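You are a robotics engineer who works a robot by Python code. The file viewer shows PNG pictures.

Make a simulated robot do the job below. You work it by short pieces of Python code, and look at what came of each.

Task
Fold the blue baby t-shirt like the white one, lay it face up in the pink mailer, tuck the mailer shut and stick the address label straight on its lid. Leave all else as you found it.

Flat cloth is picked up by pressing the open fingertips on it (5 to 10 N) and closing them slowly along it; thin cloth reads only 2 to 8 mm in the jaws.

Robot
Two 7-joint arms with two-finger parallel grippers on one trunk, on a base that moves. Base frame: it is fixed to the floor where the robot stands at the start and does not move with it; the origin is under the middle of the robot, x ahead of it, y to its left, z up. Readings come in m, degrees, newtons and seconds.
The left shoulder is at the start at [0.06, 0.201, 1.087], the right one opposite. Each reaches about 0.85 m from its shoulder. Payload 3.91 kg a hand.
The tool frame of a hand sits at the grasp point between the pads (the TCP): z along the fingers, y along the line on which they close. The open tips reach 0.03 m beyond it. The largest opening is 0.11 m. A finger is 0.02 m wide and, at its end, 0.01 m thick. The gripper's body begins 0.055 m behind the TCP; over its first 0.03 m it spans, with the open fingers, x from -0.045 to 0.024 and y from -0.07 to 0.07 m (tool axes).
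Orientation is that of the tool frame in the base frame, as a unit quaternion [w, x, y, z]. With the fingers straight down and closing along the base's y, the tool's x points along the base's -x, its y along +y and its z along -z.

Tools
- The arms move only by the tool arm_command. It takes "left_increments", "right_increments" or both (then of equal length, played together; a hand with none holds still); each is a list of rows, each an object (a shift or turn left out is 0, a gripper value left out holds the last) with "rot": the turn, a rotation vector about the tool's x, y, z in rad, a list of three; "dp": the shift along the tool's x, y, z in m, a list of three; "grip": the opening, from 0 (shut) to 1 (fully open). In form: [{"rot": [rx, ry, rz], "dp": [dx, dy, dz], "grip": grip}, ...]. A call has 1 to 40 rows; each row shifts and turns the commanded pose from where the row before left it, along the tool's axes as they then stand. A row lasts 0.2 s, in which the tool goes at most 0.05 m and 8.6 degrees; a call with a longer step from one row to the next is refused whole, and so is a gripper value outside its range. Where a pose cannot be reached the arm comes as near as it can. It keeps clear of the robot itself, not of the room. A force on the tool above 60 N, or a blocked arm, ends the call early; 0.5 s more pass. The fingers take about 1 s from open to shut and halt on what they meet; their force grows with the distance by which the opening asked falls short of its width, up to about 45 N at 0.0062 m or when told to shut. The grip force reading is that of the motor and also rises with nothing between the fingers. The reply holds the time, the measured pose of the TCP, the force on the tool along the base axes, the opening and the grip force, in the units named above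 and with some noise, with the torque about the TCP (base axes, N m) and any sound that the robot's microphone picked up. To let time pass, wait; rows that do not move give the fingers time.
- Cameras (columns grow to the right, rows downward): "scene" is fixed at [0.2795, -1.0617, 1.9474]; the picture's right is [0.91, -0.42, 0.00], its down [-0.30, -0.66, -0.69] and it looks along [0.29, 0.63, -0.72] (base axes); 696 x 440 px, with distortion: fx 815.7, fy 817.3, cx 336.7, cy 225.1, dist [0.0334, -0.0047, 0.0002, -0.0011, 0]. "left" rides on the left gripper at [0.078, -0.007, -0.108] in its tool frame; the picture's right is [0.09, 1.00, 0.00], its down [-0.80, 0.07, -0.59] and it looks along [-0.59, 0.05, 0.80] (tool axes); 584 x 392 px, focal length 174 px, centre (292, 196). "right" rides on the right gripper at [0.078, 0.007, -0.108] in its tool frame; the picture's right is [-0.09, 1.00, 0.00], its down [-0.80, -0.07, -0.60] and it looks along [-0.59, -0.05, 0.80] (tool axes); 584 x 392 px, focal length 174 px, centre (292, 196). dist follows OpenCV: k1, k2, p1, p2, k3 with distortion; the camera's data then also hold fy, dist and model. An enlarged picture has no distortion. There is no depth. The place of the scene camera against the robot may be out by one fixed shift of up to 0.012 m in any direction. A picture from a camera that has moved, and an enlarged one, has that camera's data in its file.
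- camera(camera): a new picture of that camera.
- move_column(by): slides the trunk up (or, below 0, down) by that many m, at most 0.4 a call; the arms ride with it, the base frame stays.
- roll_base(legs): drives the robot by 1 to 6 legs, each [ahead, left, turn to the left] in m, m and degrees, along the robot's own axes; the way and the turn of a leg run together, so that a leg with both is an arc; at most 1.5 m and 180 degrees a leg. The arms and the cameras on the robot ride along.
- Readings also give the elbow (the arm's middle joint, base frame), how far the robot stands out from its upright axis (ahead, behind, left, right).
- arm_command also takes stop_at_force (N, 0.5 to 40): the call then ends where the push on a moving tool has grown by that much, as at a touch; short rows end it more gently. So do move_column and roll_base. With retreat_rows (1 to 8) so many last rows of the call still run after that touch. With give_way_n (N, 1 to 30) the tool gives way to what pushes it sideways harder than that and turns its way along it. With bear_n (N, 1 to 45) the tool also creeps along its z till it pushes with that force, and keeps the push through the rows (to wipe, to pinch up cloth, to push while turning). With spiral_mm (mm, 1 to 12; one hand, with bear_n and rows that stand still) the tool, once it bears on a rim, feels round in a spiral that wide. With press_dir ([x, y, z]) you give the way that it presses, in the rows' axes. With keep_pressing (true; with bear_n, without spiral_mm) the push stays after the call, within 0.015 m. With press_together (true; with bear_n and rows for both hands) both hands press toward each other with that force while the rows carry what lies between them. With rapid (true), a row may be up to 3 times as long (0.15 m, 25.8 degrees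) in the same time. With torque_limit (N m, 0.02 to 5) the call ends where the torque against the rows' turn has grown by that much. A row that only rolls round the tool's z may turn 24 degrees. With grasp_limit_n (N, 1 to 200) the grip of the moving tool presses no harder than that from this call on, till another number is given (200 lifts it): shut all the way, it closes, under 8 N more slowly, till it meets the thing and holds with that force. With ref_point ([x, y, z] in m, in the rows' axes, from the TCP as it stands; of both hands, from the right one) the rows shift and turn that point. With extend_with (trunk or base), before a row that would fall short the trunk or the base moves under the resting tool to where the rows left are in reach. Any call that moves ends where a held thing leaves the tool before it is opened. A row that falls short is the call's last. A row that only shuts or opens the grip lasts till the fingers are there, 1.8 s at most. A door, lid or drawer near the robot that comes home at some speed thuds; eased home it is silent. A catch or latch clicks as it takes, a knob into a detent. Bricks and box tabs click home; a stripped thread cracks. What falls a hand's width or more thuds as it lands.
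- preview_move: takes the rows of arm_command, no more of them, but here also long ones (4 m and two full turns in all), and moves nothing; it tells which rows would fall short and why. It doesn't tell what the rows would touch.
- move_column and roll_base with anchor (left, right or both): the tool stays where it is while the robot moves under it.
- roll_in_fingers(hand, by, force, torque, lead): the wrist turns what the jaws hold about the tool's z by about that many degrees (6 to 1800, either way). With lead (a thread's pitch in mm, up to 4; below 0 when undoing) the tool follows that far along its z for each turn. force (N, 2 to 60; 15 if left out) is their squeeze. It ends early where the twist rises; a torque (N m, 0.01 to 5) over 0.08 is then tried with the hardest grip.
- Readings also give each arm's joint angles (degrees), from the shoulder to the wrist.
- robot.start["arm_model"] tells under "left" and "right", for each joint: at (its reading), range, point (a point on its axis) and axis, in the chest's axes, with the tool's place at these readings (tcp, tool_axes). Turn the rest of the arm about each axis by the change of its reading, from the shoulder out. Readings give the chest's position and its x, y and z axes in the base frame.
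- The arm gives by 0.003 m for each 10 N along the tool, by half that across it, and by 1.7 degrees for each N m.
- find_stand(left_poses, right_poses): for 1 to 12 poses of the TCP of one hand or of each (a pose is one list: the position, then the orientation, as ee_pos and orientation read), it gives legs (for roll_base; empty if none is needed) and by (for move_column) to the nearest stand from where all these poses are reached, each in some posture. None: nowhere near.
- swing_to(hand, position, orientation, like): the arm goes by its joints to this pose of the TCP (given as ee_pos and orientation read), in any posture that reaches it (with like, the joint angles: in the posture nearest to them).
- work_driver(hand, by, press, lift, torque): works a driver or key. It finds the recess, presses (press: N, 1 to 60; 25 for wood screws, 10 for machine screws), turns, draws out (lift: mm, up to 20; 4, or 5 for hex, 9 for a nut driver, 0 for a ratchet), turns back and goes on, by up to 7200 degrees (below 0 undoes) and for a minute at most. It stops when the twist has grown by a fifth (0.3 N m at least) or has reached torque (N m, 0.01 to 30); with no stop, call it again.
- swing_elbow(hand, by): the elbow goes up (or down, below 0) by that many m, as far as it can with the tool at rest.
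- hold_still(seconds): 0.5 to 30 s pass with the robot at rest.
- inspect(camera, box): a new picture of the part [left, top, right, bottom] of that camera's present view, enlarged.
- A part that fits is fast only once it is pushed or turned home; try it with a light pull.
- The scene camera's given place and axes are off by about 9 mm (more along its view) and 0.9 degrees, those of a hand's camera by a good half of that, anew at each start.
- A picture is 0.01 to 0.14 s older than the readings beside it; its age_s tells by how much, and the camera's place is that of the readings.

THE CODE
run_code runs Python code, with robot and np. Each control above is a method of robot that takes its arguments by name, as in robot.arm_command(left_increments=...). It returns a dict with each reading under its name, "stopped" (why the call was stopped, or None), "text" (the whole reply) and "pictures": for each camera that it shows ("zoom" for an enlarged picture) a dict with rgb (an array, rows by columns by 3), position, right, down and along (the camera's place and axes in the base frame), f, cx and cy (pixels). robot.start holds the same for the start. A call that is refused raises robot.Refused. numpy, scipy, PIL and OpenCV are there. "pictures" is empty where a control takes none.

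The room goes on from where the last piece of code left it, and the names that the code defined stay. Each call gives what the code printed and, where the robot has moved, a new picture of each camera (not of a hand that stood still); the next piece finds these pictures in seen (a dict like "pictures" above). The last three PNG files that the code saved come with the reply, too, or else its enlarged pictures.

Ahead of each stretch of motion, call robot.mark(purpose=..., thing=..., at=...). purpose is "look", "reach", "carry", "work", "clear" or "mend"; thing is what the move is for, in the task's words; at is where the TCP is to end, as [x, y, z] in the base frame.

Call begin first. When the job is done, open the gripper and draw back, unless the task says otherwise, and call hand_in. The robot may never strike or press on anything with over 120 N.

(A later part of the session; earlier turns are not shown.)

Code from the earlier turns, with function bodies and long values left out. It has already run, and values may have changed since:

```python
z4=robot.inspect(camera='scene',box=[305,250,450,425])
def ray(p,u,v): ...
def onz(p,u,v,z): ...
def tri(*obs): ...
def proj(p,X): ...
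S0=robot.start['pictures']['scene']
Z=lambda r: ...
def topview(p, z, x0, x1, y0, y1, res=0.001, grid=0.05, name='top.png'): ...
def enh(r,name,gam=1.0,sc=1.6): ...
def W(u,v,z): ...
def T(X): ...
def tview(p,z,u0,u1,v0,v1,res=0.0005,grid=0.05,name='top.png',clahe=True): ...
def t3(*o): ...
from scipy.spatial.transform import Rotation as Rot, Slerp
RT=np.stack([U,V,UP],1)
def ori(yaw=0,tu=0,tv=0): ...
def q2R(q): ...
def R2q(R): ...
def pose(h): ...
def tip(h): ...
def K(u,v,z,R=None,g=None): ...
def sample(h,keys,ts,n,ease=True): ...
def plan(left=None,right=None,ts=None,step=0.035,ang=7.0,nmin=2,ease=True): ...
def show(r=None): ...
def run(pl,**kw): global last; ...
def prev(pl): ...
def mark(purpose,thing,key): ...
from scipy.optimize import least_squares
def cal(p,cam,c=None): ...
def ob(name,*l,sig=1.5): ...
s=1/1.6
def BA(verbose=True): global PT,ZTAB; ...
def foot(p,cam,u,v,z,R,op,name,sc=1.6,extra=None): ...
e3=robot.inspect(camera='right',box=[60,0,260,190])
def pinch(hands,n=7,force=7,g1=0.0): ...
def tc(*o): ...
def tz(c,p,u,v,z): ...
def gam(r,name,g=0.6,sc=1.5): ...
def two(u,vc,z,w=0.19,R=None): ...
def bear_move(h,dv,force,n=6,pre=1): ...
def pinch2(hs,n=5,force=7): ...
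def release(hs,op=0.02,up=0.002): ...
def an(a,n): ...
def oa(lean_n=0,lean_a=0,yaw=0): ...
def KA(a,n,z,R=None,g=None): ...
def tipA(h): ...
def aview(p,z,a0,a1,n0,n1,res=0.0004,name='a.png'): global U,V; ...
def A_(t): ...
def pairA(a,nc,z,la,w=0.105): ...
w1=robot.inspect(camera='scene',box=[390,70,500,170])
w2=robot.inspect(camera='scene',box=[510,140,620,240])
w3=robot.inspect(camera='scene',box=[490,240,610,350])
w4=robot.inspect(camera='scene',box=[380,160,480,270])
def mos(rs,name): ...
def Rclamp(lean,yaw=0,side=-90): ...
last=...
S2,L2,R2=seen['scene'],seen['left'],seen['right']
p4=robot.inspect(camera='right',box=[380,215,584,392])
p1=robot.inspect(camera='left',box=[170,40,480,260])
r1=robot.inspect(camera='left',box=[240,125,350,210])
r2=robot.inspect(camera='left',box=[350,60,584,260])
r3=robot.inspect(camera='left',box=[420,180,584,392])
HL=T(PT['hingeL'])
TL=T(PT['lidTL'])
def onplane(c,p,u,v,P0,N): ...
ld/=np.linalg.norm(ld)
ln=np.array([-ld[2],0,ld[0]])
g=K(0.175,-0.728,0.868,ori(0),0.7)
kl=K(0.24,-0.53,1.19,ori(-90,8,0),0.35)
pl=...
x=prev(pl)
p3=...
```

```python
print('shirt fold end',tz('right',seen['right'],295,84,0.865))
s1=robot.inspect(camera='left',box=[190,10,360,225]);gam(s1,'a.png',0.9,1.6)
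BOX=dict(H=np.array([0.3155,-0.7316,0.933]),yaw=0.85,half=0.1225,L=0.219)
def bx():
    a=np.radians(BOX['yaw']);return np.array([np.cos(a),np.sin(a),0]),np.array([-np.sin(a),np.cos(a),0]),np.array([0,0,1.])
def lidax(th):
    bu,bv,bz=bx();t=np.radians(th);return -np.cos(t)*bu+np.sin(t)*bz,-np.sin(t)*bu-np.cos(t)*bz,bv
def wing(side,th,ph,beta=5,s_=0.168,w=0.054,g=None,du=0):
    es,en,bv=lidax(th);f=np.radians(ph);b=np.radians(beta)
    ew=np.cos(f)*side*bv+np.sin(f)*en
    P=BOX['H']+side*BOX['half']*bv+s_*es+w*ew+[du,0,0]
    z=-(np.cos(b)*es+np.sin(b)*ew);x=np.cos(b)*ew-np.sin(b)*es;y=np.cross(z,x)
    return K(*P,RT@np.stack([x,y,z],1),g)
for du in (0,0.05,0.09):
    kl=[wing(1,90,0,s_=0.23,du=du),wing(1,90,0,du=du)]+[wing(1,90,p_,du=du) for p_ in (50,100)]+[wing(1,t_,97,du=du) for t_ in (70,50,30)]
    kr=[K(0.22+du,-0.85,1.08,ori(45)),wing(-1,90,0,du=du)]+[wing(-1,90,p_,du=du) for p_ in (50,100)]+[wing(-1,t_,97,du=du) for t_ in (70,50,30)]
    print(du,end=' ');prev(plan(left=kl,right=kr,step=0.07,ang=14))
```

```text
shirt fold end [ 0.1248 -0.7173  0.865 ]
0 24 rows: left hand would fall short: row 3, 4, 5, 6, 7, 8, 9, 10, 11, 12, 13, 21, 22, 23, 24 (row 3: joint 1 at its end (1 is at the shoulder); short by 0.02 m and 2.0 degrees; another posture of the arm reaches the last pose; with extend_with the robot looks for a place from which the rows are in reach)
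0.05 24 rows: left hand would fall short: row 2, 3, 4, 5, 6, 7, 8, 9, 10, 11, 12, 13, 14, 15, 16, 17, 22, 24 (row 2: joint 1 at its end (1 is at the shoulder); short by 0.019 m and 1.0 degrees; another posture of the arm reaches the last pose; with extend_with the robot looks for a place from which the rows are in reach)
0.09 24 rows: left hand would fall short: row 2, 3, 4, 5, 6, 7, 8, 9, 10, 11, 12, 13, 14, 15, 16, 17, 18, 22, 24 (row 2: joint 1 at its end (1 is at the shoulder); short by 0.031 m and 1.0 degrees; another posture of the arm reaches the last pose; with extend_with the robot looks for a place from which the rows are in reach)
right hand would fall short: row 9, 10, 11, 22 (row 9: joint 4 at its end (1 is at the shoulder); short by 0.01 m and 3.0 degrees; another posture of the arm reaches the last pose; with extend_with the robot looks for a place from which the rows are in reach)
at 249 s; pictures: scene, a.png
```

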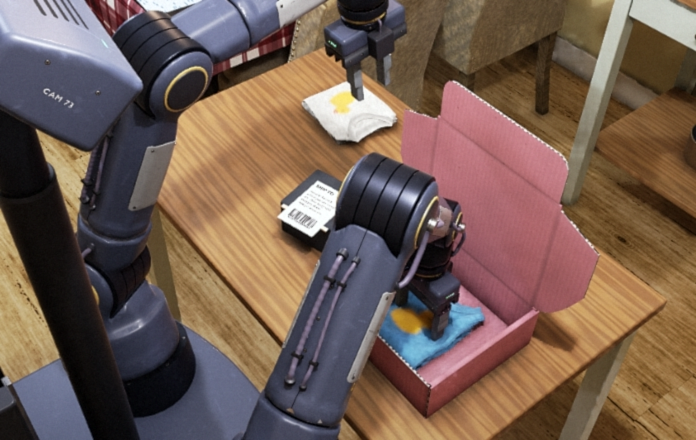

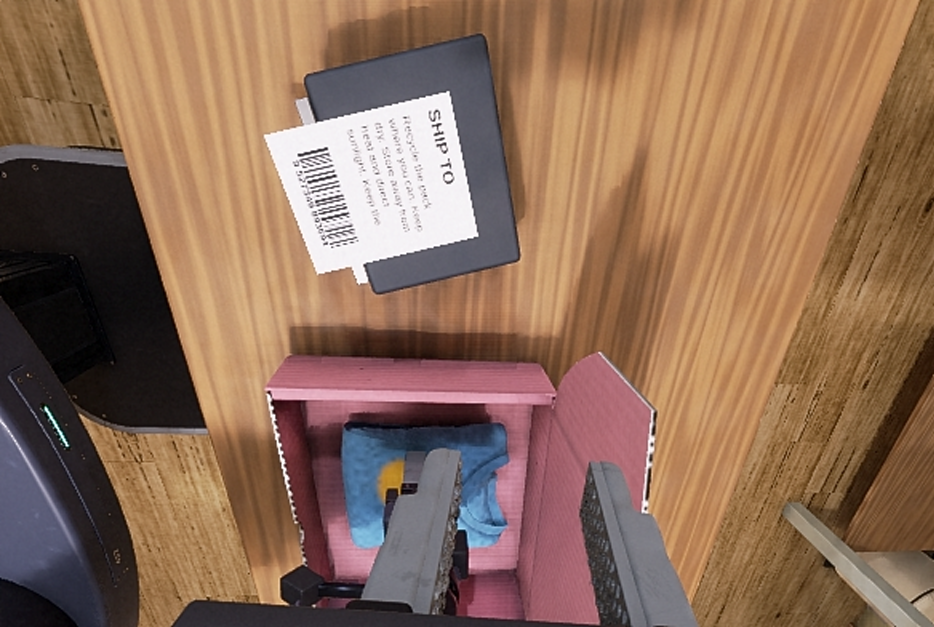

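```python
AM=robot.start['arm_model']
def fk(h,qd,all_=False):
    m=AM[h];R=np.eye(3);t=np.zeros(3);pts=[]
    for i in range(7):
        a=np.array(m['axis'][i],float);a/=np.linalg.norm(a);p=np.array(m['point'][i])
        pts.append(R@p+t)
        Ri=Rot.from_rotvec(a*np.radians(qd[i]-m['at'][i])).as_matrix()
        t=R@(p-Ri@p)+t;R=R@Ri
    C=np.array(last['chest axes']).T;c=np.array(last['chest position'])
    P=C@(R@np.array(m['tcp'])+t)+c;Rt=C@R@np.array(m['tool_axes']).T
    return (P,Rt,[C@x+c for x in pts]) if all_ else (P,Rt)
P,Rt=fk('left',last['left_joint angles']);print(T(P),T(pose('left')[0]))
def ik(h,key,q0):
    p,R,_=key;tcp=p-0.03*R[:,2];rg=np.array(AM[h]['range'])
    def f(qq):
        P,Rt=fk(h,qq);return np.r_[(P-tcp)*1000,Rot.from_matrix(Rt@R.T).as_rotvec()*200,(qq-np.array(q0))*0.01]
    so=least_squares(f,np.clip(q0,rg[:,0]+1,rg[:,1]-1),bounds=(rg[:,0],rg[:,1]));return so.x,np.linalg.norm(so.fun[:6])
for key in (K(0.27,-0.54,1.19,ori(-90,5,0)),K(0.2,-0.5,1.2,ori(-90,8,0))):
  for like in ([5,25,0,60,-15,90,-90],[-30,30,-40,60,10,90,-90]):
    q1,e=ik('left',key,like);print(q1.round(0),round(e,2))
    q0=np.array(last['left_joint angles'])
    for a in np.linspace(0,1,7):
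        P,Rt,pts=fk('left',q0+(q1-q0)*a,True);print('   ',T(P+0.03*Rt[:,2]),T(pts[3]))
```

```text
[ 0.234  -0.5286  1.2211] [ 0.2355 -0.5299  1.2207]
[-16.  32.   2.  55. -22.  95. -75.] 0.0
    [ 0.2383 -0.5285  1.1914] [-0.1041 -0.5681  1.4005]
    [ 0.1932 -0.5082  1.315 ] [-0.1895 -0.5354  1.4232]
    [ 0.1566 -0.4601  1.3717] [-0.2342 -0.4713  1.4221]
    [ 0.1611 -0.4173  1.3621] [-0.2257 -0.4065  1.4074]
    [ 0.201  -0.4157  1.3089] [-0.1727 -0.3725  1.3903]
    [ 0.2454 -0.4631  1.2422] [-0.1019 -0.3896  1.3786]
    [ 0.27 -0.54  1.19] [-0.0478 -0.4599  1.3734]
[-37.  36. -41.  55.   3.  92. -88.] 0.0
    [ 0.2383 -0.5285  1.1914] [-0.1041 -0.5681  1.4005]
    [ 0.1883 -0.4957  1.3296] [-0.1985 -0.5328  1.4241]
    [ 0.1526 -0.4318  1.3788] [-0.2408 -0.4613  1.4202]
    [ 0.1705 -0.387   1.346 ] [-0.2184 -0.3971  1.4041]
    [ 0.2199 -0.4008  1.2729] [-0.1516 -0.3805  1.39  ]
    [ 0.2585 -0.4624  1.2074] [-0.0834 -0.4296  1.3849]
    [ 0.27 -0.54  1.19] [-0.0599 -0.5315  1.3849]
[-11.  15.   7.  74. -23.  89. -75.] 0.0
    [ 0.2383 -0.5285  1.1914] [-0.1041 -0.5681  1.4005]
    [ 0.1935 -0.5163  1.2881] [-0.1841 -0.5507  1.4214]
    [ 0.1536 -0.4839  1.3377] [-0.237  -0.5036  1.4245]
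    [ 0.1406 -0.4504  1.3381] [-0.2509 -0.4469  1.4168]
    [ 0.1552 -0.4388  1.302 ] [-0.2273 -0.4034  1.4063]
    [ 0.1809 -0.4585  1.2493] [-0.1801 -0.3909  1.3993]
    [ 0.2 -0.5  1.2] [-0.1317 -0.4173  1.3988]
[-45.  19. -41.  74.  -9.  85. -85.] 0.0
    [ 0.2383 -0.5285  1.1914] [-0.1041 -0.5681  1.4005]
    [ 0.1857 -0.5085  1.3099] [-0.1995 -0.5503  1.4227]
    [ 0.1421 -0.461   1.359 ] [-0.2555 -0.4925  1.4225]
    [ 0.1403 -0.4214  1.3397] [-0.2573 -0.4301  1.4122]
    [ 0.1683 -0.4217  1.2819] [-0.2166 -0.3977  1.4043]
    [ 0.1935 -0.457   1.2241] [-0.166  -0.4144  1.4056]
    [ 0.2 -0.5  1.2] [-0.1432 -0.4749  1.4142]
at 249 s; pictures: none, as the robot has not moved
```

```python
kr=wing(-1,90,0,s_=0.235,w=0.07,g=0.3);kl=wing(1,90,0,s_=0.235,w=0.07,g=0.3)
pl=plan(right=[K(0.195,-0.73,0.92,None,0.7),K(0.19,-0.80,1.05,ori(30),0.5),K(0.25,-0.915,1.165,ori(75),0.3),kr],step=0.035,ang=8)
x=prev(pl)
if 'every row' in x['text']:
    mark('reach','pink mailer',kr);run(pl)
    ql,e=ik('left',kl,[-5,35,0,50,-15,95,-85]);print(ql,e)
    mark('reach','pink mailer',kl)
    last=robot.swing_to(hand='left',position=(kl[0]-0.03*kl[1][:,2]).tolist(),orientation=[float(x) for x in R2q(kl[1])],like=[float(x) for x in ql]);show()
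    t1=robot.inspect(camera='left',box=[170,60,400,240]);t2=robot.inspect(camera='right',box=[190,60,420,240]);gam(t1,'a.png',0.9,1.6);gam(t2,'b.png',0.8,1.6)
```

```text
19 rows: every row is in reach
t 252.8 stopped None
  left tip [ 0.2391 -0.531   1.1913] z [ 0.1436  0.0017 -0.9896] y [ 0.9896 -0.0006  0.1436] F [ 0.7502  0.1309 -0.2   ] open 0.0387 gf 0.0 q [125.3, -35.2, 112.2, 67.5, 13.4, 86.1, -97.1]
  right tip [ 0.3182 -0.9266  1.1663] z [-0.0017  0.0883 -0.9961] y [-0.9999 -0.0148  0.0004] F [-0.3716  0.6016 -0.3   ] open 0.0335 gf 0.1 q [-8.7, 43.1, -1.4, 35.9, -14.2, 102.6, -85.6]
   ["right joints allow a turn about the tool's z of: [270.0, -90.0]"]
[-12.1334  44.0478   0.4197  36.612  -15.3824 102.1331 -80.0705] 0.0017072156062172645
t 257.6 stopped None
  left tip [ 0.3129 -0.5397  1.1679] z [ 0.0002 -0.0896 -0.996 ] y [ 0.9999  0.0148 -0.0011] F [ 0.6582 -0.2584 -0.4   ] open 0.0387 gf 0.0 q [-11.7, 43.7, 1.7, 37.0, -16.2, 102.2, -79.8]
  right tip [ 0.318  -0.9261  1.167 ] z [-0.0001  0.0896 -0.996 ] y [-0.9999 -0.012  -0.001 ] F [-0.0053  0.4123 -0.2   ] open 0.0335 gf 0.0 q [-8.8, 42.8, -1.5, 36.2, -14.2, 102.5, -85.4]
at 258 s; pictures: scene, right, left, a.png, b.png
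```

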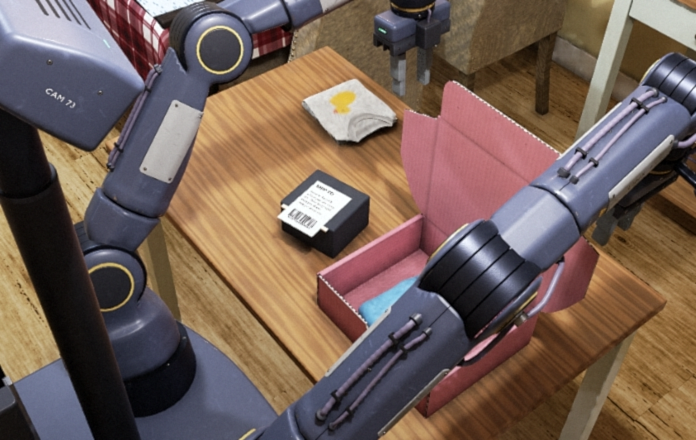

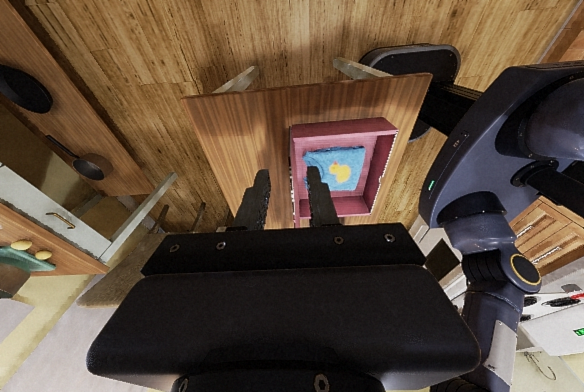

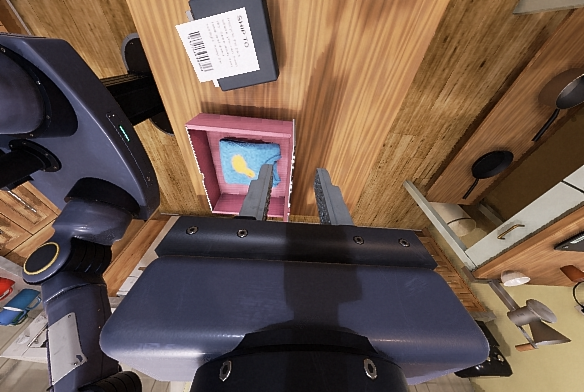

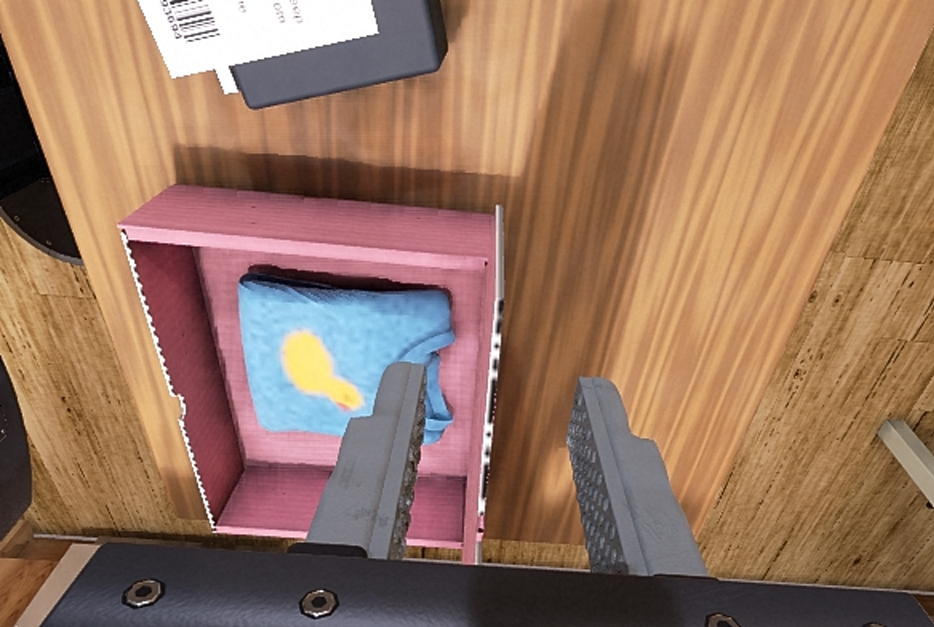

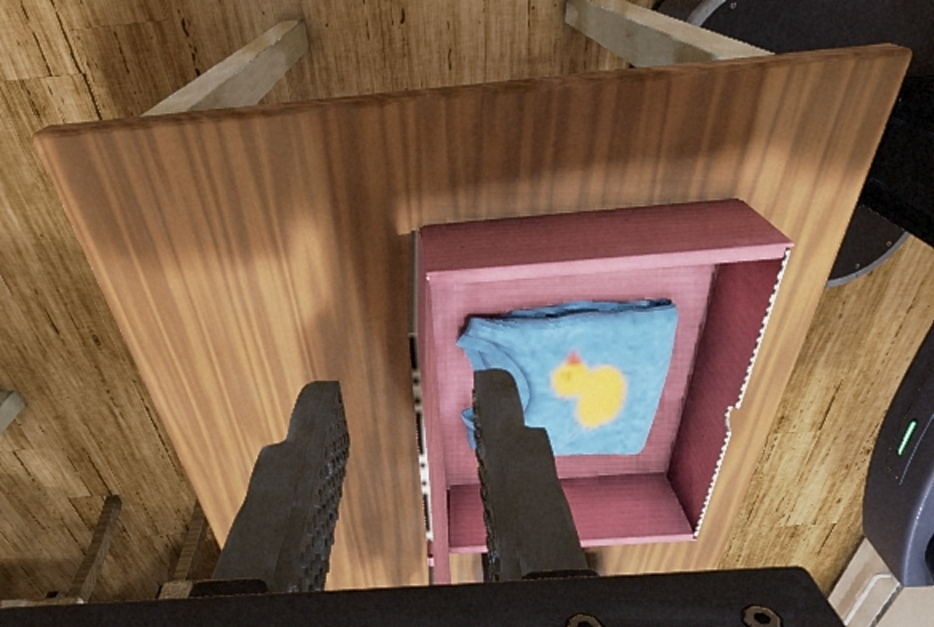

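```python
ob('mFLt',('left',Z(t1),119*s,227*s),('left',Z(s1),265*s,391*s),sig=1.5)
ob('mFLb',('left',Z(t1),178*s,184*s),('left',Z(s1),288*s,356*s),sig=2)
ob('mFRt',('right',Z(t2),794*s,243*s),sig=1.5);ob('mFRb',('right',Z(t2),738*s,198*s),sig=2)
ob('notchL',('left',Z(t1),171*s,393*s),('right',Z(t2),727*s,433*s),sig=2);ob('notchR',('left',Z(t1),182*s,419*s),('right',Z(t2),728*s,410*s),sig=2)
ob('wingLknee',('left',Z(t1),499*s,206*s),('left',Z(s1),601*s,353*s),sig=2)
ob('wLtop',('left',Z(t1),500*s,300*s),('left',Z(s1),655*s,411*s),('scene',Z(w1),170,174),sig=2)
ob('wRtop',('right',Z(t2),412*s,333*s),('scene',Z(w3),546,60),sig=2)
ob('wRknee',('right',Z(t2),415*s,231*s),('scene',Z(w3),486,231),sig=2)
ob('hingeR',('right',Z(t2),426*s,273*s),('scene',Z(w3),300,287),sig=2.5)
ob('hingeL',('left',Z(t1),489*s,258*s),('left',Z(s1),556*s,397*s),sig=2.5)
for n,a in dict(labA=(264,134),labB=(318,274),labC=(450,92),labD=(479,238)).items(): ob(n,('left',Z(s1),a[0]*s,a[1]*s))
ob('tFR',('right',Z(t2),37*s,135*s),sig=3)
BA()
```

```text
scene [-0.0831 -0.1772 -0.8307] [-0.0001  0.0021  0.0106]
left [ 0.3496  0.019  -0.1221] [-0.0012  0.0003 -0.0055]
right [-0.253   0.0696 -0.3687] [ 0.0029 -0.0031 -0.0051]
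table z 0.8500338332088306
hemtop [ 0.2111 -0.3355  0.8852] [0.4, 0.1, 0.3]
hingeL [ 0.3138 -0.5957  0.9321] [0.3, 0.5, 0.4, 0.4, 1.1, 0.0]
hingeR [ 0.3164 -0.862   0.9336] [0.2, 0.1]
inBL [ 0.3036 -0.6076  0.8595] [0.2, 0.3]
labA [ 0.1143 -0.4443  0.9238] [0.2, 0.3, 0.3, 0.2, 0.4, 0.3]
labB [ 0.1349 -0.5176  0.9233] [0.1, 0.2, 0.3]
labC [ 0.2247 -0.4136  0.9242] [0.2, 0.7, 0.2, 0.3, 0.3, 0.1]
labD [ 0.2452 -0.487   0.9242] [0.5, 0.2, 0.3, 0.6]
lidTL [ 0.3149 -0.6045  1.152 ] [0.0, 0.0]
mFLb [ 0.0896 -0.5959  0.8507] [1.0, 0.4, 0.5, 0.8, 0.7, 0.7]
mFLt [ 0.0885 -0.5973  0.9346] [0.1, 0.1, 0.4, 0.3, 0.5]
mFRb [ 0.093  -0.8636  0.8497] [0.3, 0.7, 0.2, 0.7]
mFRt [ 0.0926 -0.8645  0.9341] [0.6, 0.7, 0.6]
notchL [ 0.0916 -0.7187  0.9321] [0.3, 0.5, 0.2, 0.9, 1.0]
notchR [ 0.0924 -0.7405  0.932 ] [0.4, 0.4, 0.3, 0.4, 2.6]
slL [ 0.1422 -0.1849  0.8572] [0.3, 0.2, 0.5, 0.7, 0.2]
slR [ 0.1154 -0.2618  0.852 ] [0.0, 0.4, 0.4, 0.4, 0.3]
tFL [0.556  0.0035 0.8499] [0.2, 1.2, 0.4]
tFR [ 0.5681 -0.9411  0.85  ] [0.4, 0.7]
tNL [-0.0065 -0.0022  0.85  ] [0.5, 0.5, 0.5]
tNR [ 0.0062 -0.9416  0.8498] [0.8, 3.2, 1.2]
wLtop [ 0.3121 -0.532   1.1201] [0.3, 0.4, 0.2]
wRknee [ 0.318  -0.9246  1.0305] [0.5, 0.3]
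wRtop [ 0.3184 -0.9237  1.1206] [0.3, 0.2]
wcol [ 0.395  -0.3115  0.856 ] [0.4, 0.2, 1.0]
wingLknee [ 0.3115 -0.5317  1.0297] [0.5, 0.9, 0.5, 0.0, 0.4]
at 258 s; pictures: none, as the robot has not moved
```

```python
BOX.update(H=np.array([0.3152,-0.729,0.934]),yaw=0.92)
kl=wing(1,90,0,s_=0.166,g=0.05);kr=wing(-1,90,0,s_=0.166,g=0.05)
mark('reach','pink mailer',kl)
run(plan(left=[wing(1,90,0,s_=0.19,w=0.057,g=0.2),wing(1,90,0,s_=0.166,g=0.16)],right=[wing(-1,90,0,s_=0.19,w=0.057,g=0.2),wing(-1,90,0,s_=0.166,g=0.16)],step=0.018))
def tq():
    for h in ('left','right'): print('   ',h,'F',RT.T@np.array(last[h+'_wrist_force']),'M',RT.T@np.array(last[h+'_torque']))
tq()
run({'left_increments':[{'grip':0.05}],'right_increments':[{'grip':0.05}]},grasp_limit_n=8);tq()
mark('work','pink mailer',wing(1,90,100,s_=0.166))
ph=(10,20,30,40,50)
run(plan(left=[wing(1,90,p_,s_=0.166) for p_ in ph],right=[wing(-1,90,p_,s_=0.166) for p_ in ph],ang=6));tq()
t1=robot.inspect(camera='left',box=[170,60,400,240]);t2=robot.inspect(camera='right',box=[190,60,420,240]);mos([t1,t2],'a.png')
```

```text
t 259.4 stopped None
  left tip [ 0.3123 -0.5521  1.0996] z [ 0.003  -0.0899 -0.9959] y [0.9999 0.0149 0.0017] F [ 0.6352 -0.3557 -0.1   ] open 0.0189 gf 0.0 q [-10.3, 42.1, 1.9, 52.4, -16.0, 88.4, -77.2]
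  right tip [ 0.3179 -0.9055  1.1003] z [ 0.0034  0.0821 -0.9966] y [-0.9999 -0.0118 -0.0044] F [-0.1256  0.338  -0.1   ] open 0.0165 gf 0.1 q [-8.7, 41.5, -1.3, 51.4, -14.4, 88.9, -82.0]
   ["left joints allow a turn about the tool's z of: [100.0, -270.0]", "right joints allow a turn about the tool's z of: [280.0, -100.0]"]
    left F [ 0.6352 -0.3557 -0.1   ] M [ 0.0402  0.083  -0.02  ]
    right F [-0.1256  0.338  -0.1   ] M [-0.0338 -0.0126  0.02  ]
t 261.1 stopped None
  left tip [ 0.3122 -0.5524  1.1002] z [ 0.0024 -0.0827 -0.9966] y [0.9999 0.0149 0.0011] F [ 0.5839 -0.138  -0.3   ] open 0.0046 gf 0.0 q [-10.6, 42.2, 1.7, 52.3, -16.3, 88.5, -77.1]
  right tip [ 0.3182 -0.9053  1.1005] z [-0.0011  0.0812 -0.9967] y [-0.9999 -0.0148 -0.0001] F [-0.1256  0.338  -0.1   ] open 0.0049 gf 0.1 q [-8.7, 41.7, -1.3, 51.0, -14.4, 89.2, -82.3]
   ["left joints allow a turn about the tool's z of: [100.0, -270.0]", "right joints allow a turn about the tool's z of: [280.0, -100.0]"]
    left F [ 0.5839 -0.138  -0.3   ] M [ 0.0133  0.0996 -0.02  ]
    right F [-0.1256  0.338  -0.1   ] M [-0.0241 -0.0149  0.03  ]
t 264.1 stopped None
  left tip [ 0.271  -0.5706  1.0998] z [ 0.0719 -0.0531 -0.996 ] y [0.6289 0.7775 0.004 ] F [ 0.8742  3.6981 -0.3   ] open 0.0051 gf 1.9 q [-20.0, 32.9, -8.0, 69.7, -13.4, 77.8, -24.0]
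  right tip [ 0.2758 -0.8883  1.0996] z [ 0.0647  0.055  -0.9964] y [-0.6548  0.7558 -0.0008] F [ 0.0194 -3.3955 -1.    ] open 0.0056 gf 2.5 q [-18.1, 32.0, -10.8, 69.3, -11.8, 78.1, -29.8]
   ["left joints allow a turn about the tool's z of: [160.0, -230.0]", "right joints allow a turn about the tool's z of: [240.0, -150.0]"]
    left F [ 0.8742  3.6981 -0.3   ] M [ 0.0304  0.0853 -0.06  ]
    right F [ 0.0194 -3.3955 -1.    ] M [-0.0435 -0.0103  0.06  ]
at 264 s; pictures: scene, right, left, a.png
```

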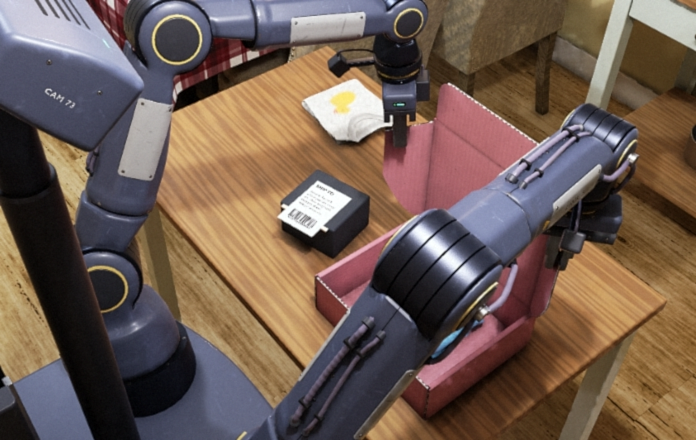

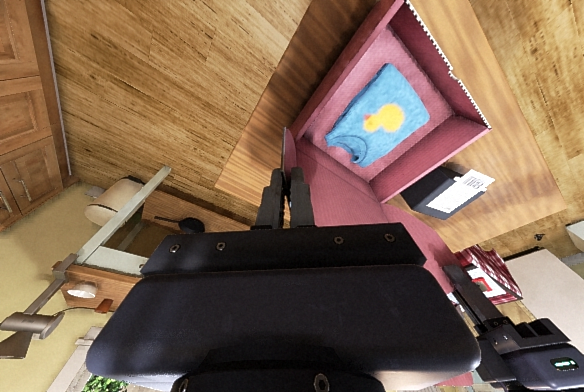

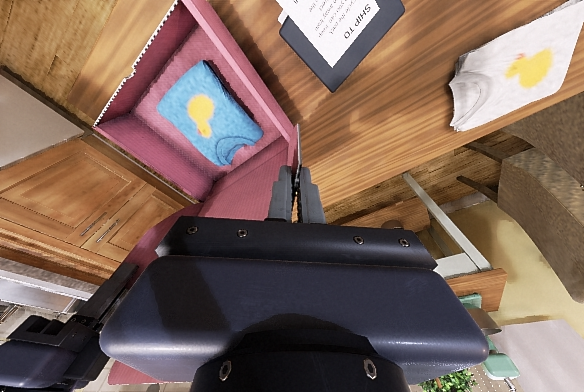

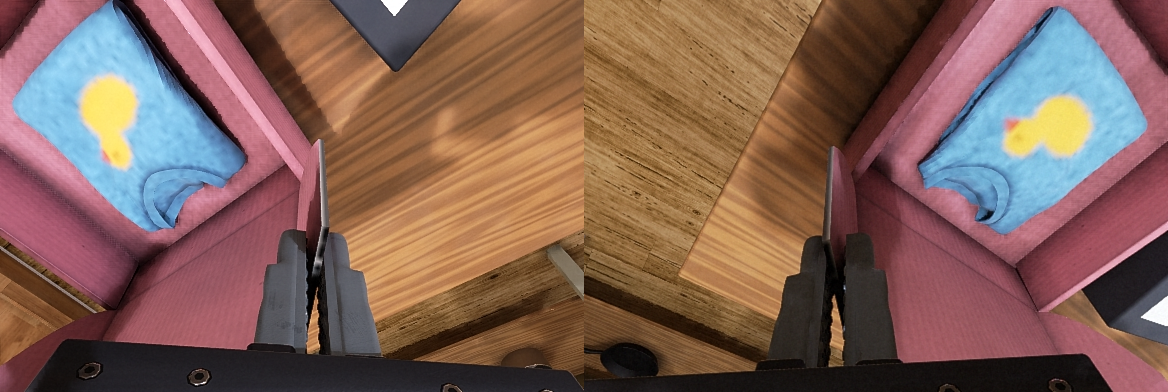

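```python
ph=(60,70,80,90,100,106)
pl=plan(left=[wing(1,90,p_,s_=0.166) for p_ in ph],right=[wing(-1,90,p_,s_=0.166) for p_ in ph],ang=6);x=prev(pl)
run(pl);tq()
t1=robot.inspect(camera='left',box=[140,20,400,240]);t2=robot.inspect(camera='right',box=[190,20,450,240]);mos([t1,t2],'a.png')
t3=robot.inspect(camera='scene',box=[300,60,620,430])
```

```text
12 rows: every row is in reach
t 266.7 stopped None
  left tip [ 0.2615 -0.6217  1.1009] z [ 0.0771  0.0264 -0.9967] y [-0.2901  0.957   0.0029] F [ 0.8229  3.9157 -0.7   ] open 0.0049 gf 1.7 q [-35.3, 37.0, -21.4, 69.3, -9.4, 77.9, 35.5]
  right tip [ 0.2656 -0.8374  1.1009] z [ 0.0872 -0.022  -0.996 ] y [0.2591 0.9658 0.0013] F [-0.0832 -2.9602 -0.8   ] open 0.0055 gf 1.8 q [-33.7, 34.8, -23.9, 71.1, -8.7, 76.6, 30.4]
   ["left joints allow a turn about the tool's z of: [230.0, -170.0]", "right joints allow a turn about the tool's z of: [180.0, -220.0]"]
    left F [ 0.8229  3.9157 -0.7   ] M [-0.0234  0.1186  0.01  ]
    right F [-0.0832 -2.9602 -0.8   ] M [-0.1019  0.0035  0.    ]
at 267 s; pictures: scene, right, left, a.png
```

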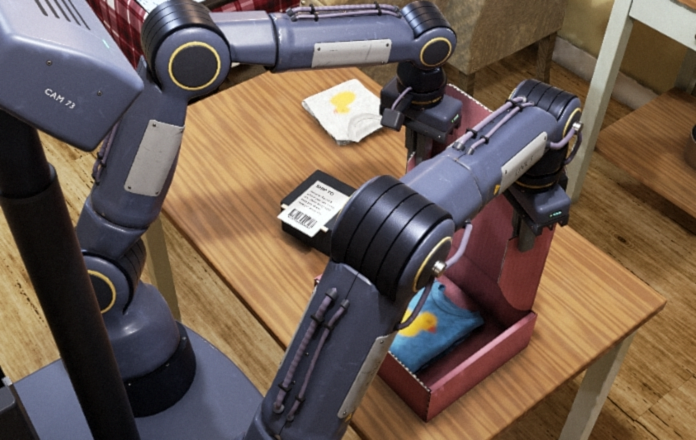

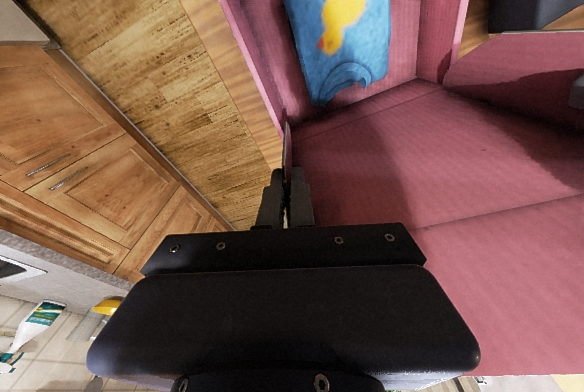

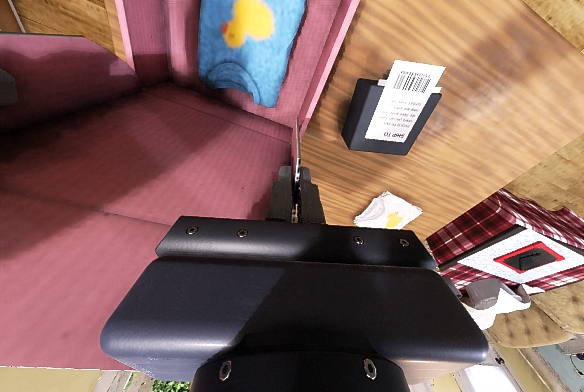

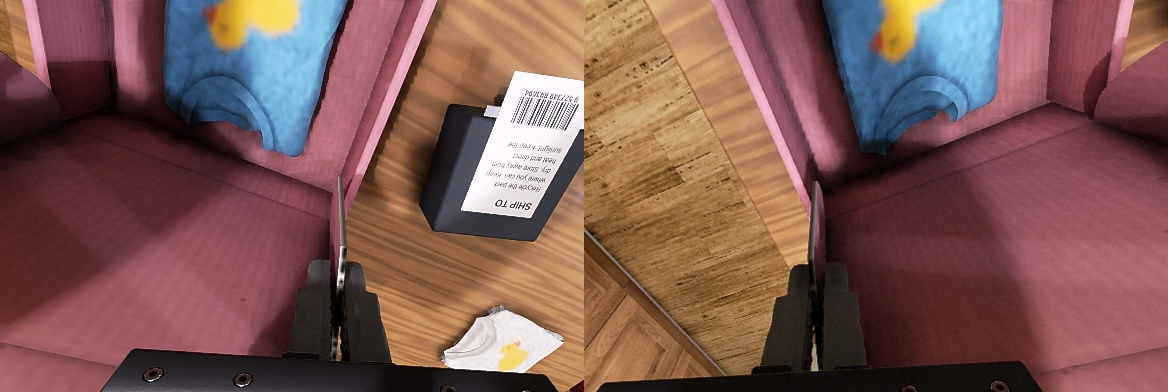

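```python
run(plan(left=[wing(1,90,96,s_=0.166)],right=[wing(-1,90,96,s_=0.166)],ang=5));tq()
```

```text
t 267.5 stopped None
  left tip [ 0.26   -0.6144  1.1002] z [ 0.0846  0.0094 -0.9964] y [-0.1238  0.9923 -0.0011] F [-0.4441  2.4684  1.4   ] open 0.0049 gf 1.2 q [-33.3, 35.4, -19.2, 70.8, -10.4, 76.8, 25.6]
  right tip [ 0.263  -0.8454  1.1004] z [ 0.0824 -0.0033 -0.9966] y [0.0896 0.996  0.0041] F [ 0.5874 -2.2967  1.3   ] open 0.0053 gf 1.7 q [-31.4, 33.5, -21.6, 72.0, -9.4, 76.3, 20.2]
   ["left joints allow a turn about the tool's z of: [210.0, -190.0]", "right joints allow a turn about the tool's z of: [190.0, -210.0]"]
    left F [-0.4441  2.4684  1.4   ] M [0.0425 0.0927 0.02  ]
    right F [ 0.5874 -2.2967  1.3   ] M [-0.0927  0.0425 -0.02  ]
at 268 s; pictures: scene, right, left
```

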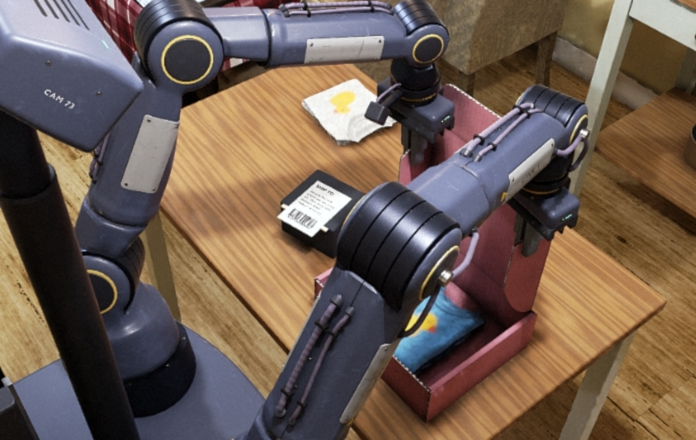

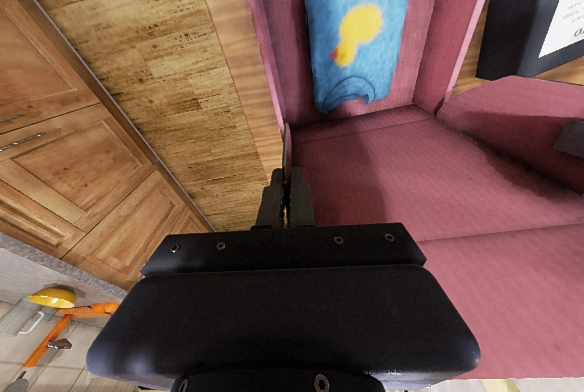

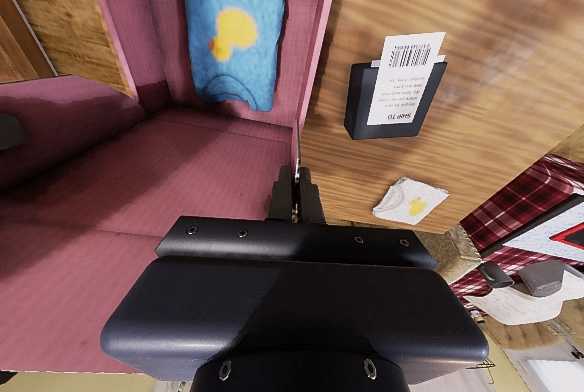

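```python
def wing2(side,th,ph,lag=0,**kw):
    return (wing(side,th,ph,**kw)[0],wing(side,th,ph-lag,**kw)[1],kw.get('g'))
kk=lambda sd:[wing2(sd,90,108,2,beta=8,s_=0.166),wing2(sd,90,120,5,beta=10,s_=0.166)]
pl=plan(left=kk(1),right=kk(-1),ang=5);x=prev(pl)
if 'every row' in x['text']:
    mark('work','pink mailer',kk(1)[-1]);run(pl);tq()
    kk=lambda sd:[wing(sd,90,104,s_=0.166,beta=8),wing(sd,90,91,s_=0.167,g=0.2)]
    run(plan(left=kk(1),right=kk(-1),ang=6));tq()
    t1=robot.inspect(camera='left',box=[170,0,400,240]);t2=robot.inspect(camera='right',box=[190,0,420,240]);gam(t1,'a.png',0.8,1.6);gam(t2,'b.png',0.7,1.6)
```

```text
6 rows: every row is in reach
t 269.2 stopped None
  left tip [ 0.2669 -0.6332  1.0991] z [ 0.1559  0.0774 -0.9847] y [-0.4369  0.8995  0.0015] F [0.331 4.443 0.5  ] open 0.0051 gf 2.2 q [-40.0, 37.5, -24.3, 71.6, -12.0, 73.4, 47.6]
  right tip [ 0.2698 -0.8275  1.0991] z [ 0.1571 -0.0763 -0.9846] y [ 0.4092  0.9124 -0.0055] F [ 0.1786 -4.4607 -0.1   ] open 0.0059 gf 3.3 q [-38.5, 35.2, -26.8, 73.7, -11.5, 72.2, 42.6]
   ["left joints allow a turn about the tool's z of: [240.0, -160.0]", "right joints allow a turn about the tool's z of: [170.0, -230.0]"]
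    left F [0.331 4.443 0.5  ] M [0.0901 0.1637 0.06  ]
    right F [ 0.1786 -4.4607 -0.1   ] M [-0.1557  0.0368 -0.08  ]
t 270.8 stopped None
  left tip [ 0.2595 -0.6098  1.1014] z [ 0.0903 -0.001  -0.9959] y [-0.0328  0.9995 -0.004 ] F [ 0.8883  0.7148 -0.2   ] open 0.0221 gf 0.0 q [-32.0, 34.4, -17.7, 71.6, -11.0, 76.3, 20.3]
  right tip [ 0.2639 -0.8488  1.1013] z [ 0.0914  0.0077 -0.9958] y [-0.005   1.      0.0072] F [-0.407  -0.4176 -0.2   ] open 0.0226 gf 0.6 q [-30.1, 32.6, -20.0, 72.6, -10.1, 75.6, 14.8]
   ["left joints allow a turn about the tool's z of: [210.0, -190.0]", "right joints allow a turn about the tool's z of: [200.0, -200.0]"]
    left F [ 0.8883  0.7148 -0.2   ] M [ 0.0133  0.0996 -0.02  ]
    right F [-0.407  -0.4176 -0.2   ] M [-0.0338 -0.0126  0.02  ]
at 271 s; pictures: scene, right, left, a.png, b.png
```

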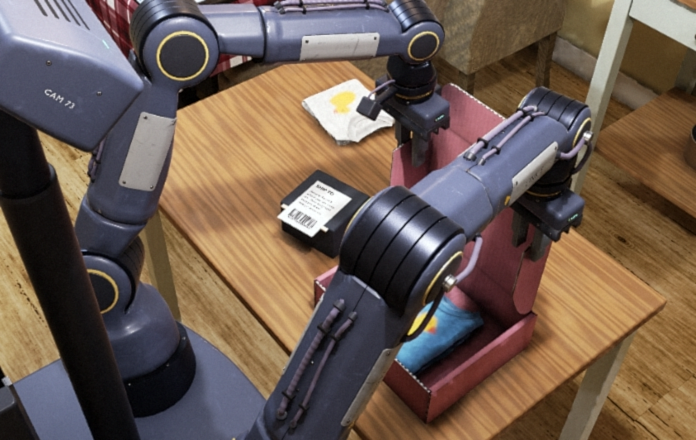

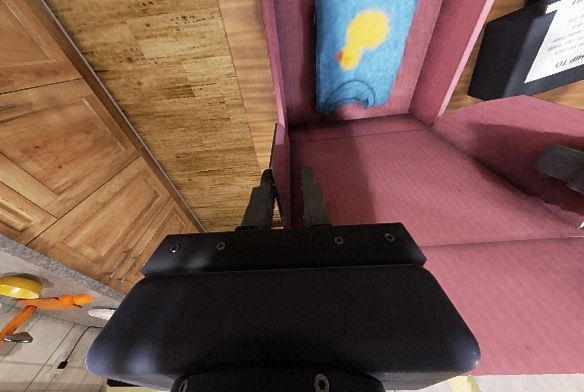

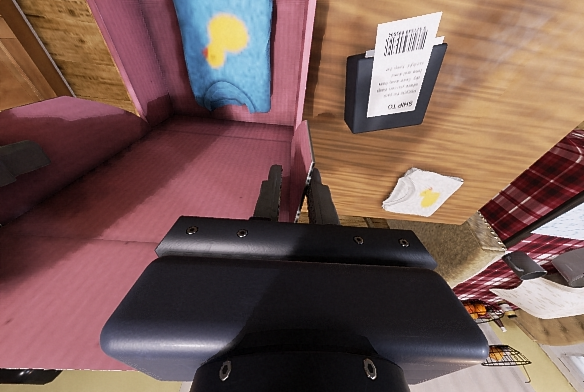

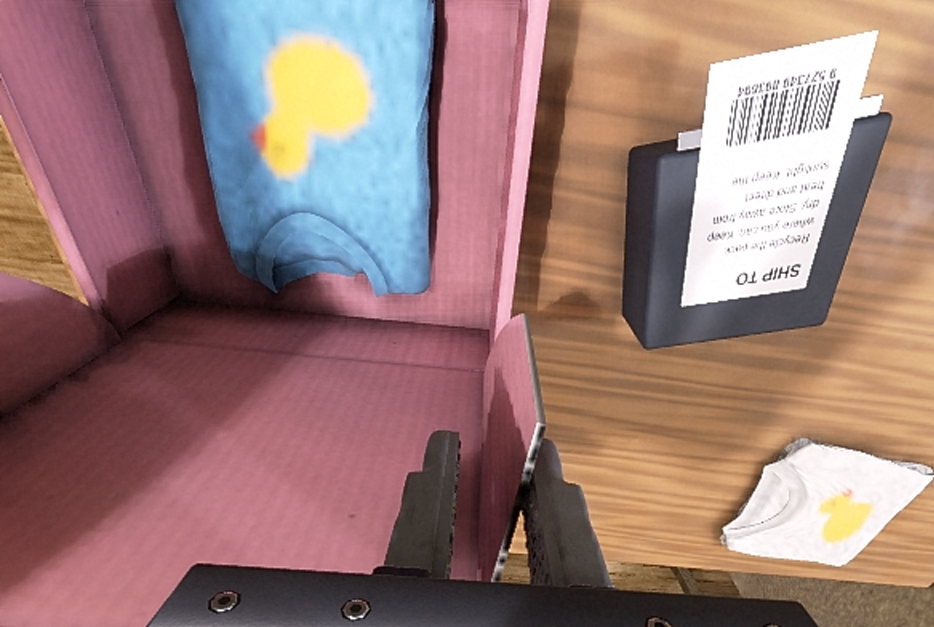

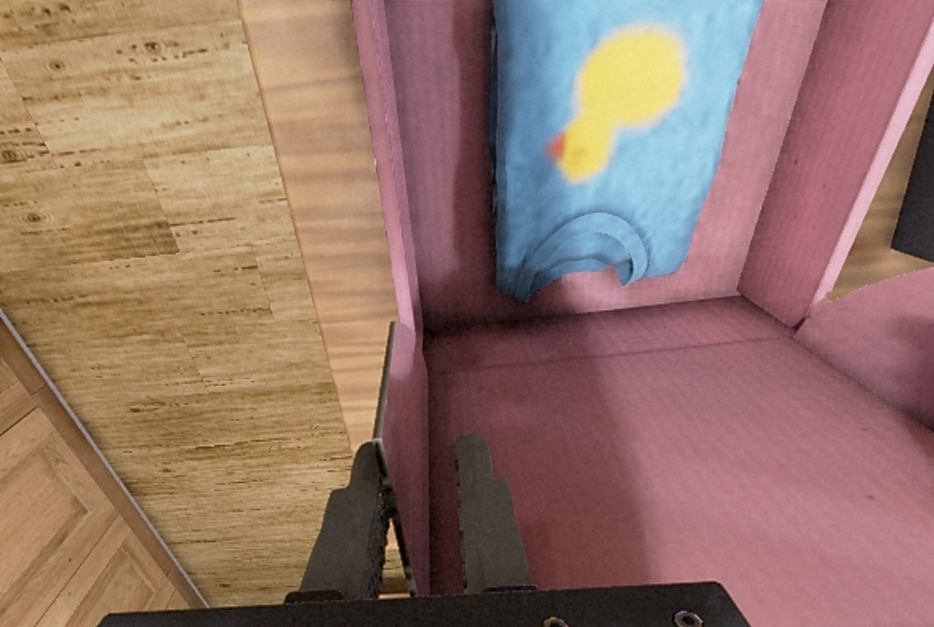

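```python
print('box corner',tz('scene',seen['scene'],427,421,0.85),'was',tz('scene',S0,428,418,0.85))
print('hinge line',[tz('right',Z(t2),u*s,v*s,0.934) for u,v in [(440,372),(780,338)]],[tz('left',Z(t1),u*s,v*s,0.934) for u,v in [(480,371),(140,340)]])
print('right wall',[tz('right',Z(t2),u*s,v*s,0.934) for u,v in [(352,0),(380,0),(395,290),(410,290)]])
print('left wall',[tz('left',Z(t1),u*s,v*s,0.934) for u,v in [(548,0),(528,0),(513,300),(498,300)]])
kk=lambda sd:[wing2(sd,90,100,0,beta=4,s_=0.166,g=0.05)]+[wing2(sd,t_,100,0,beta=3,s_=0.166) for t_ in (80,70,60,50,40,30)]
pl=plan(left=kk(1),right=kk(-1),ang=5,step=0.025);x=prev(pl)
```

```text
box corner [ 0.0916 -0.8684  0.85  ] was [ 0.0961 -0.8655  0.85  ]
hinge line [array([ 0.3076, -0.8425,  0.934 ]), array([ 0.3022, -0.6153,  0.934 ])] [array([ 0.3006, -0.6119,  0.934 ]), array([ 0.3085, -0.8414,  0.934 ])]
right wall [array([ 0.1323, -0.8696,  0.934 ]), array([ 0.1332, -0.8573,  0.934 ]), array([ 0.2522, -0.8666,  0.934 ]), array([ 0.2529, -0.8574,  0.934 ])]
left wall [array([ 0.1251, -0.6017,  0.934 ]), array([ 0.1262, -0.6105,  0.934 ]), array([ 0.2516, -0.5967,  0.934 ]), array([ 0.2528, -0.606 ,  0.934 ])]
18 rows: every row is in reach
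at 271 s; pictures: scene
```

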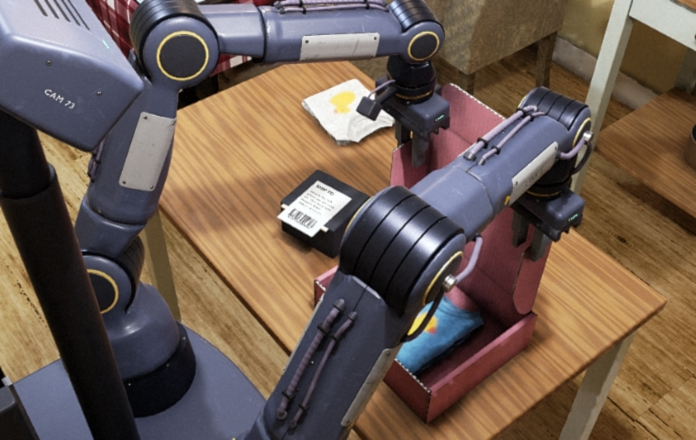

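```python
show()
rs=robot.camera(camera='scene');rl=robot.camera(camera='left');rr=robot.camera(camera='right')
print(rs['pictures'].keys())
ps=rs['pictures']['scene'];pL=rl['pictures']['left'];pR=rr['pictures']['right']
enh(pL,'a.png');enh(pR,'b.png')
c=proj(cal(ps,'scene'),W(0.2,-0.73,1.0));print(c)
r=robot.inspect(camera='scene',box=[int(c[0,0]-170),int(c[0,1]-150),int(c[0,0]+170),int(c[0,1]+110)]);enh(r,'c.png')
```

```text
t 270.8 stopped None
  left tip [ 0.2595 -0.6098  1.1014] z [ 0.0903 -0.001  -0.9959] y [-0.0328  0.9995 -0.004 ] F [ 0.8883  0.7148 -0.2   ] open 0.0221 gf 0.0 q [-32.0, 34.4, -17.7, 71.6, -11.0, 76.3, 20.3]
  right tip [ 0.2639 -0.8488  1.1013] z [ 0.0914  0.0077 -0.9958] y [-0.005   1.      0.0072] F [-0.407  -0.4176 -0.2   ] open 0.0226 gf 0.6 q [-30.1, 32.6, -20.0, 72.6, -10.1, 75.6, 14.8]
   ["left joints allow a turn about the tool's z of: [210.0, -190.0]", "right joints allow a turn about the tool's z of: [200.0, -200.0]"]
dict_keys(['scene'])
[[428.3061 266.0788]]
at 271 s; pictures: a.png, b.png, c.png
```

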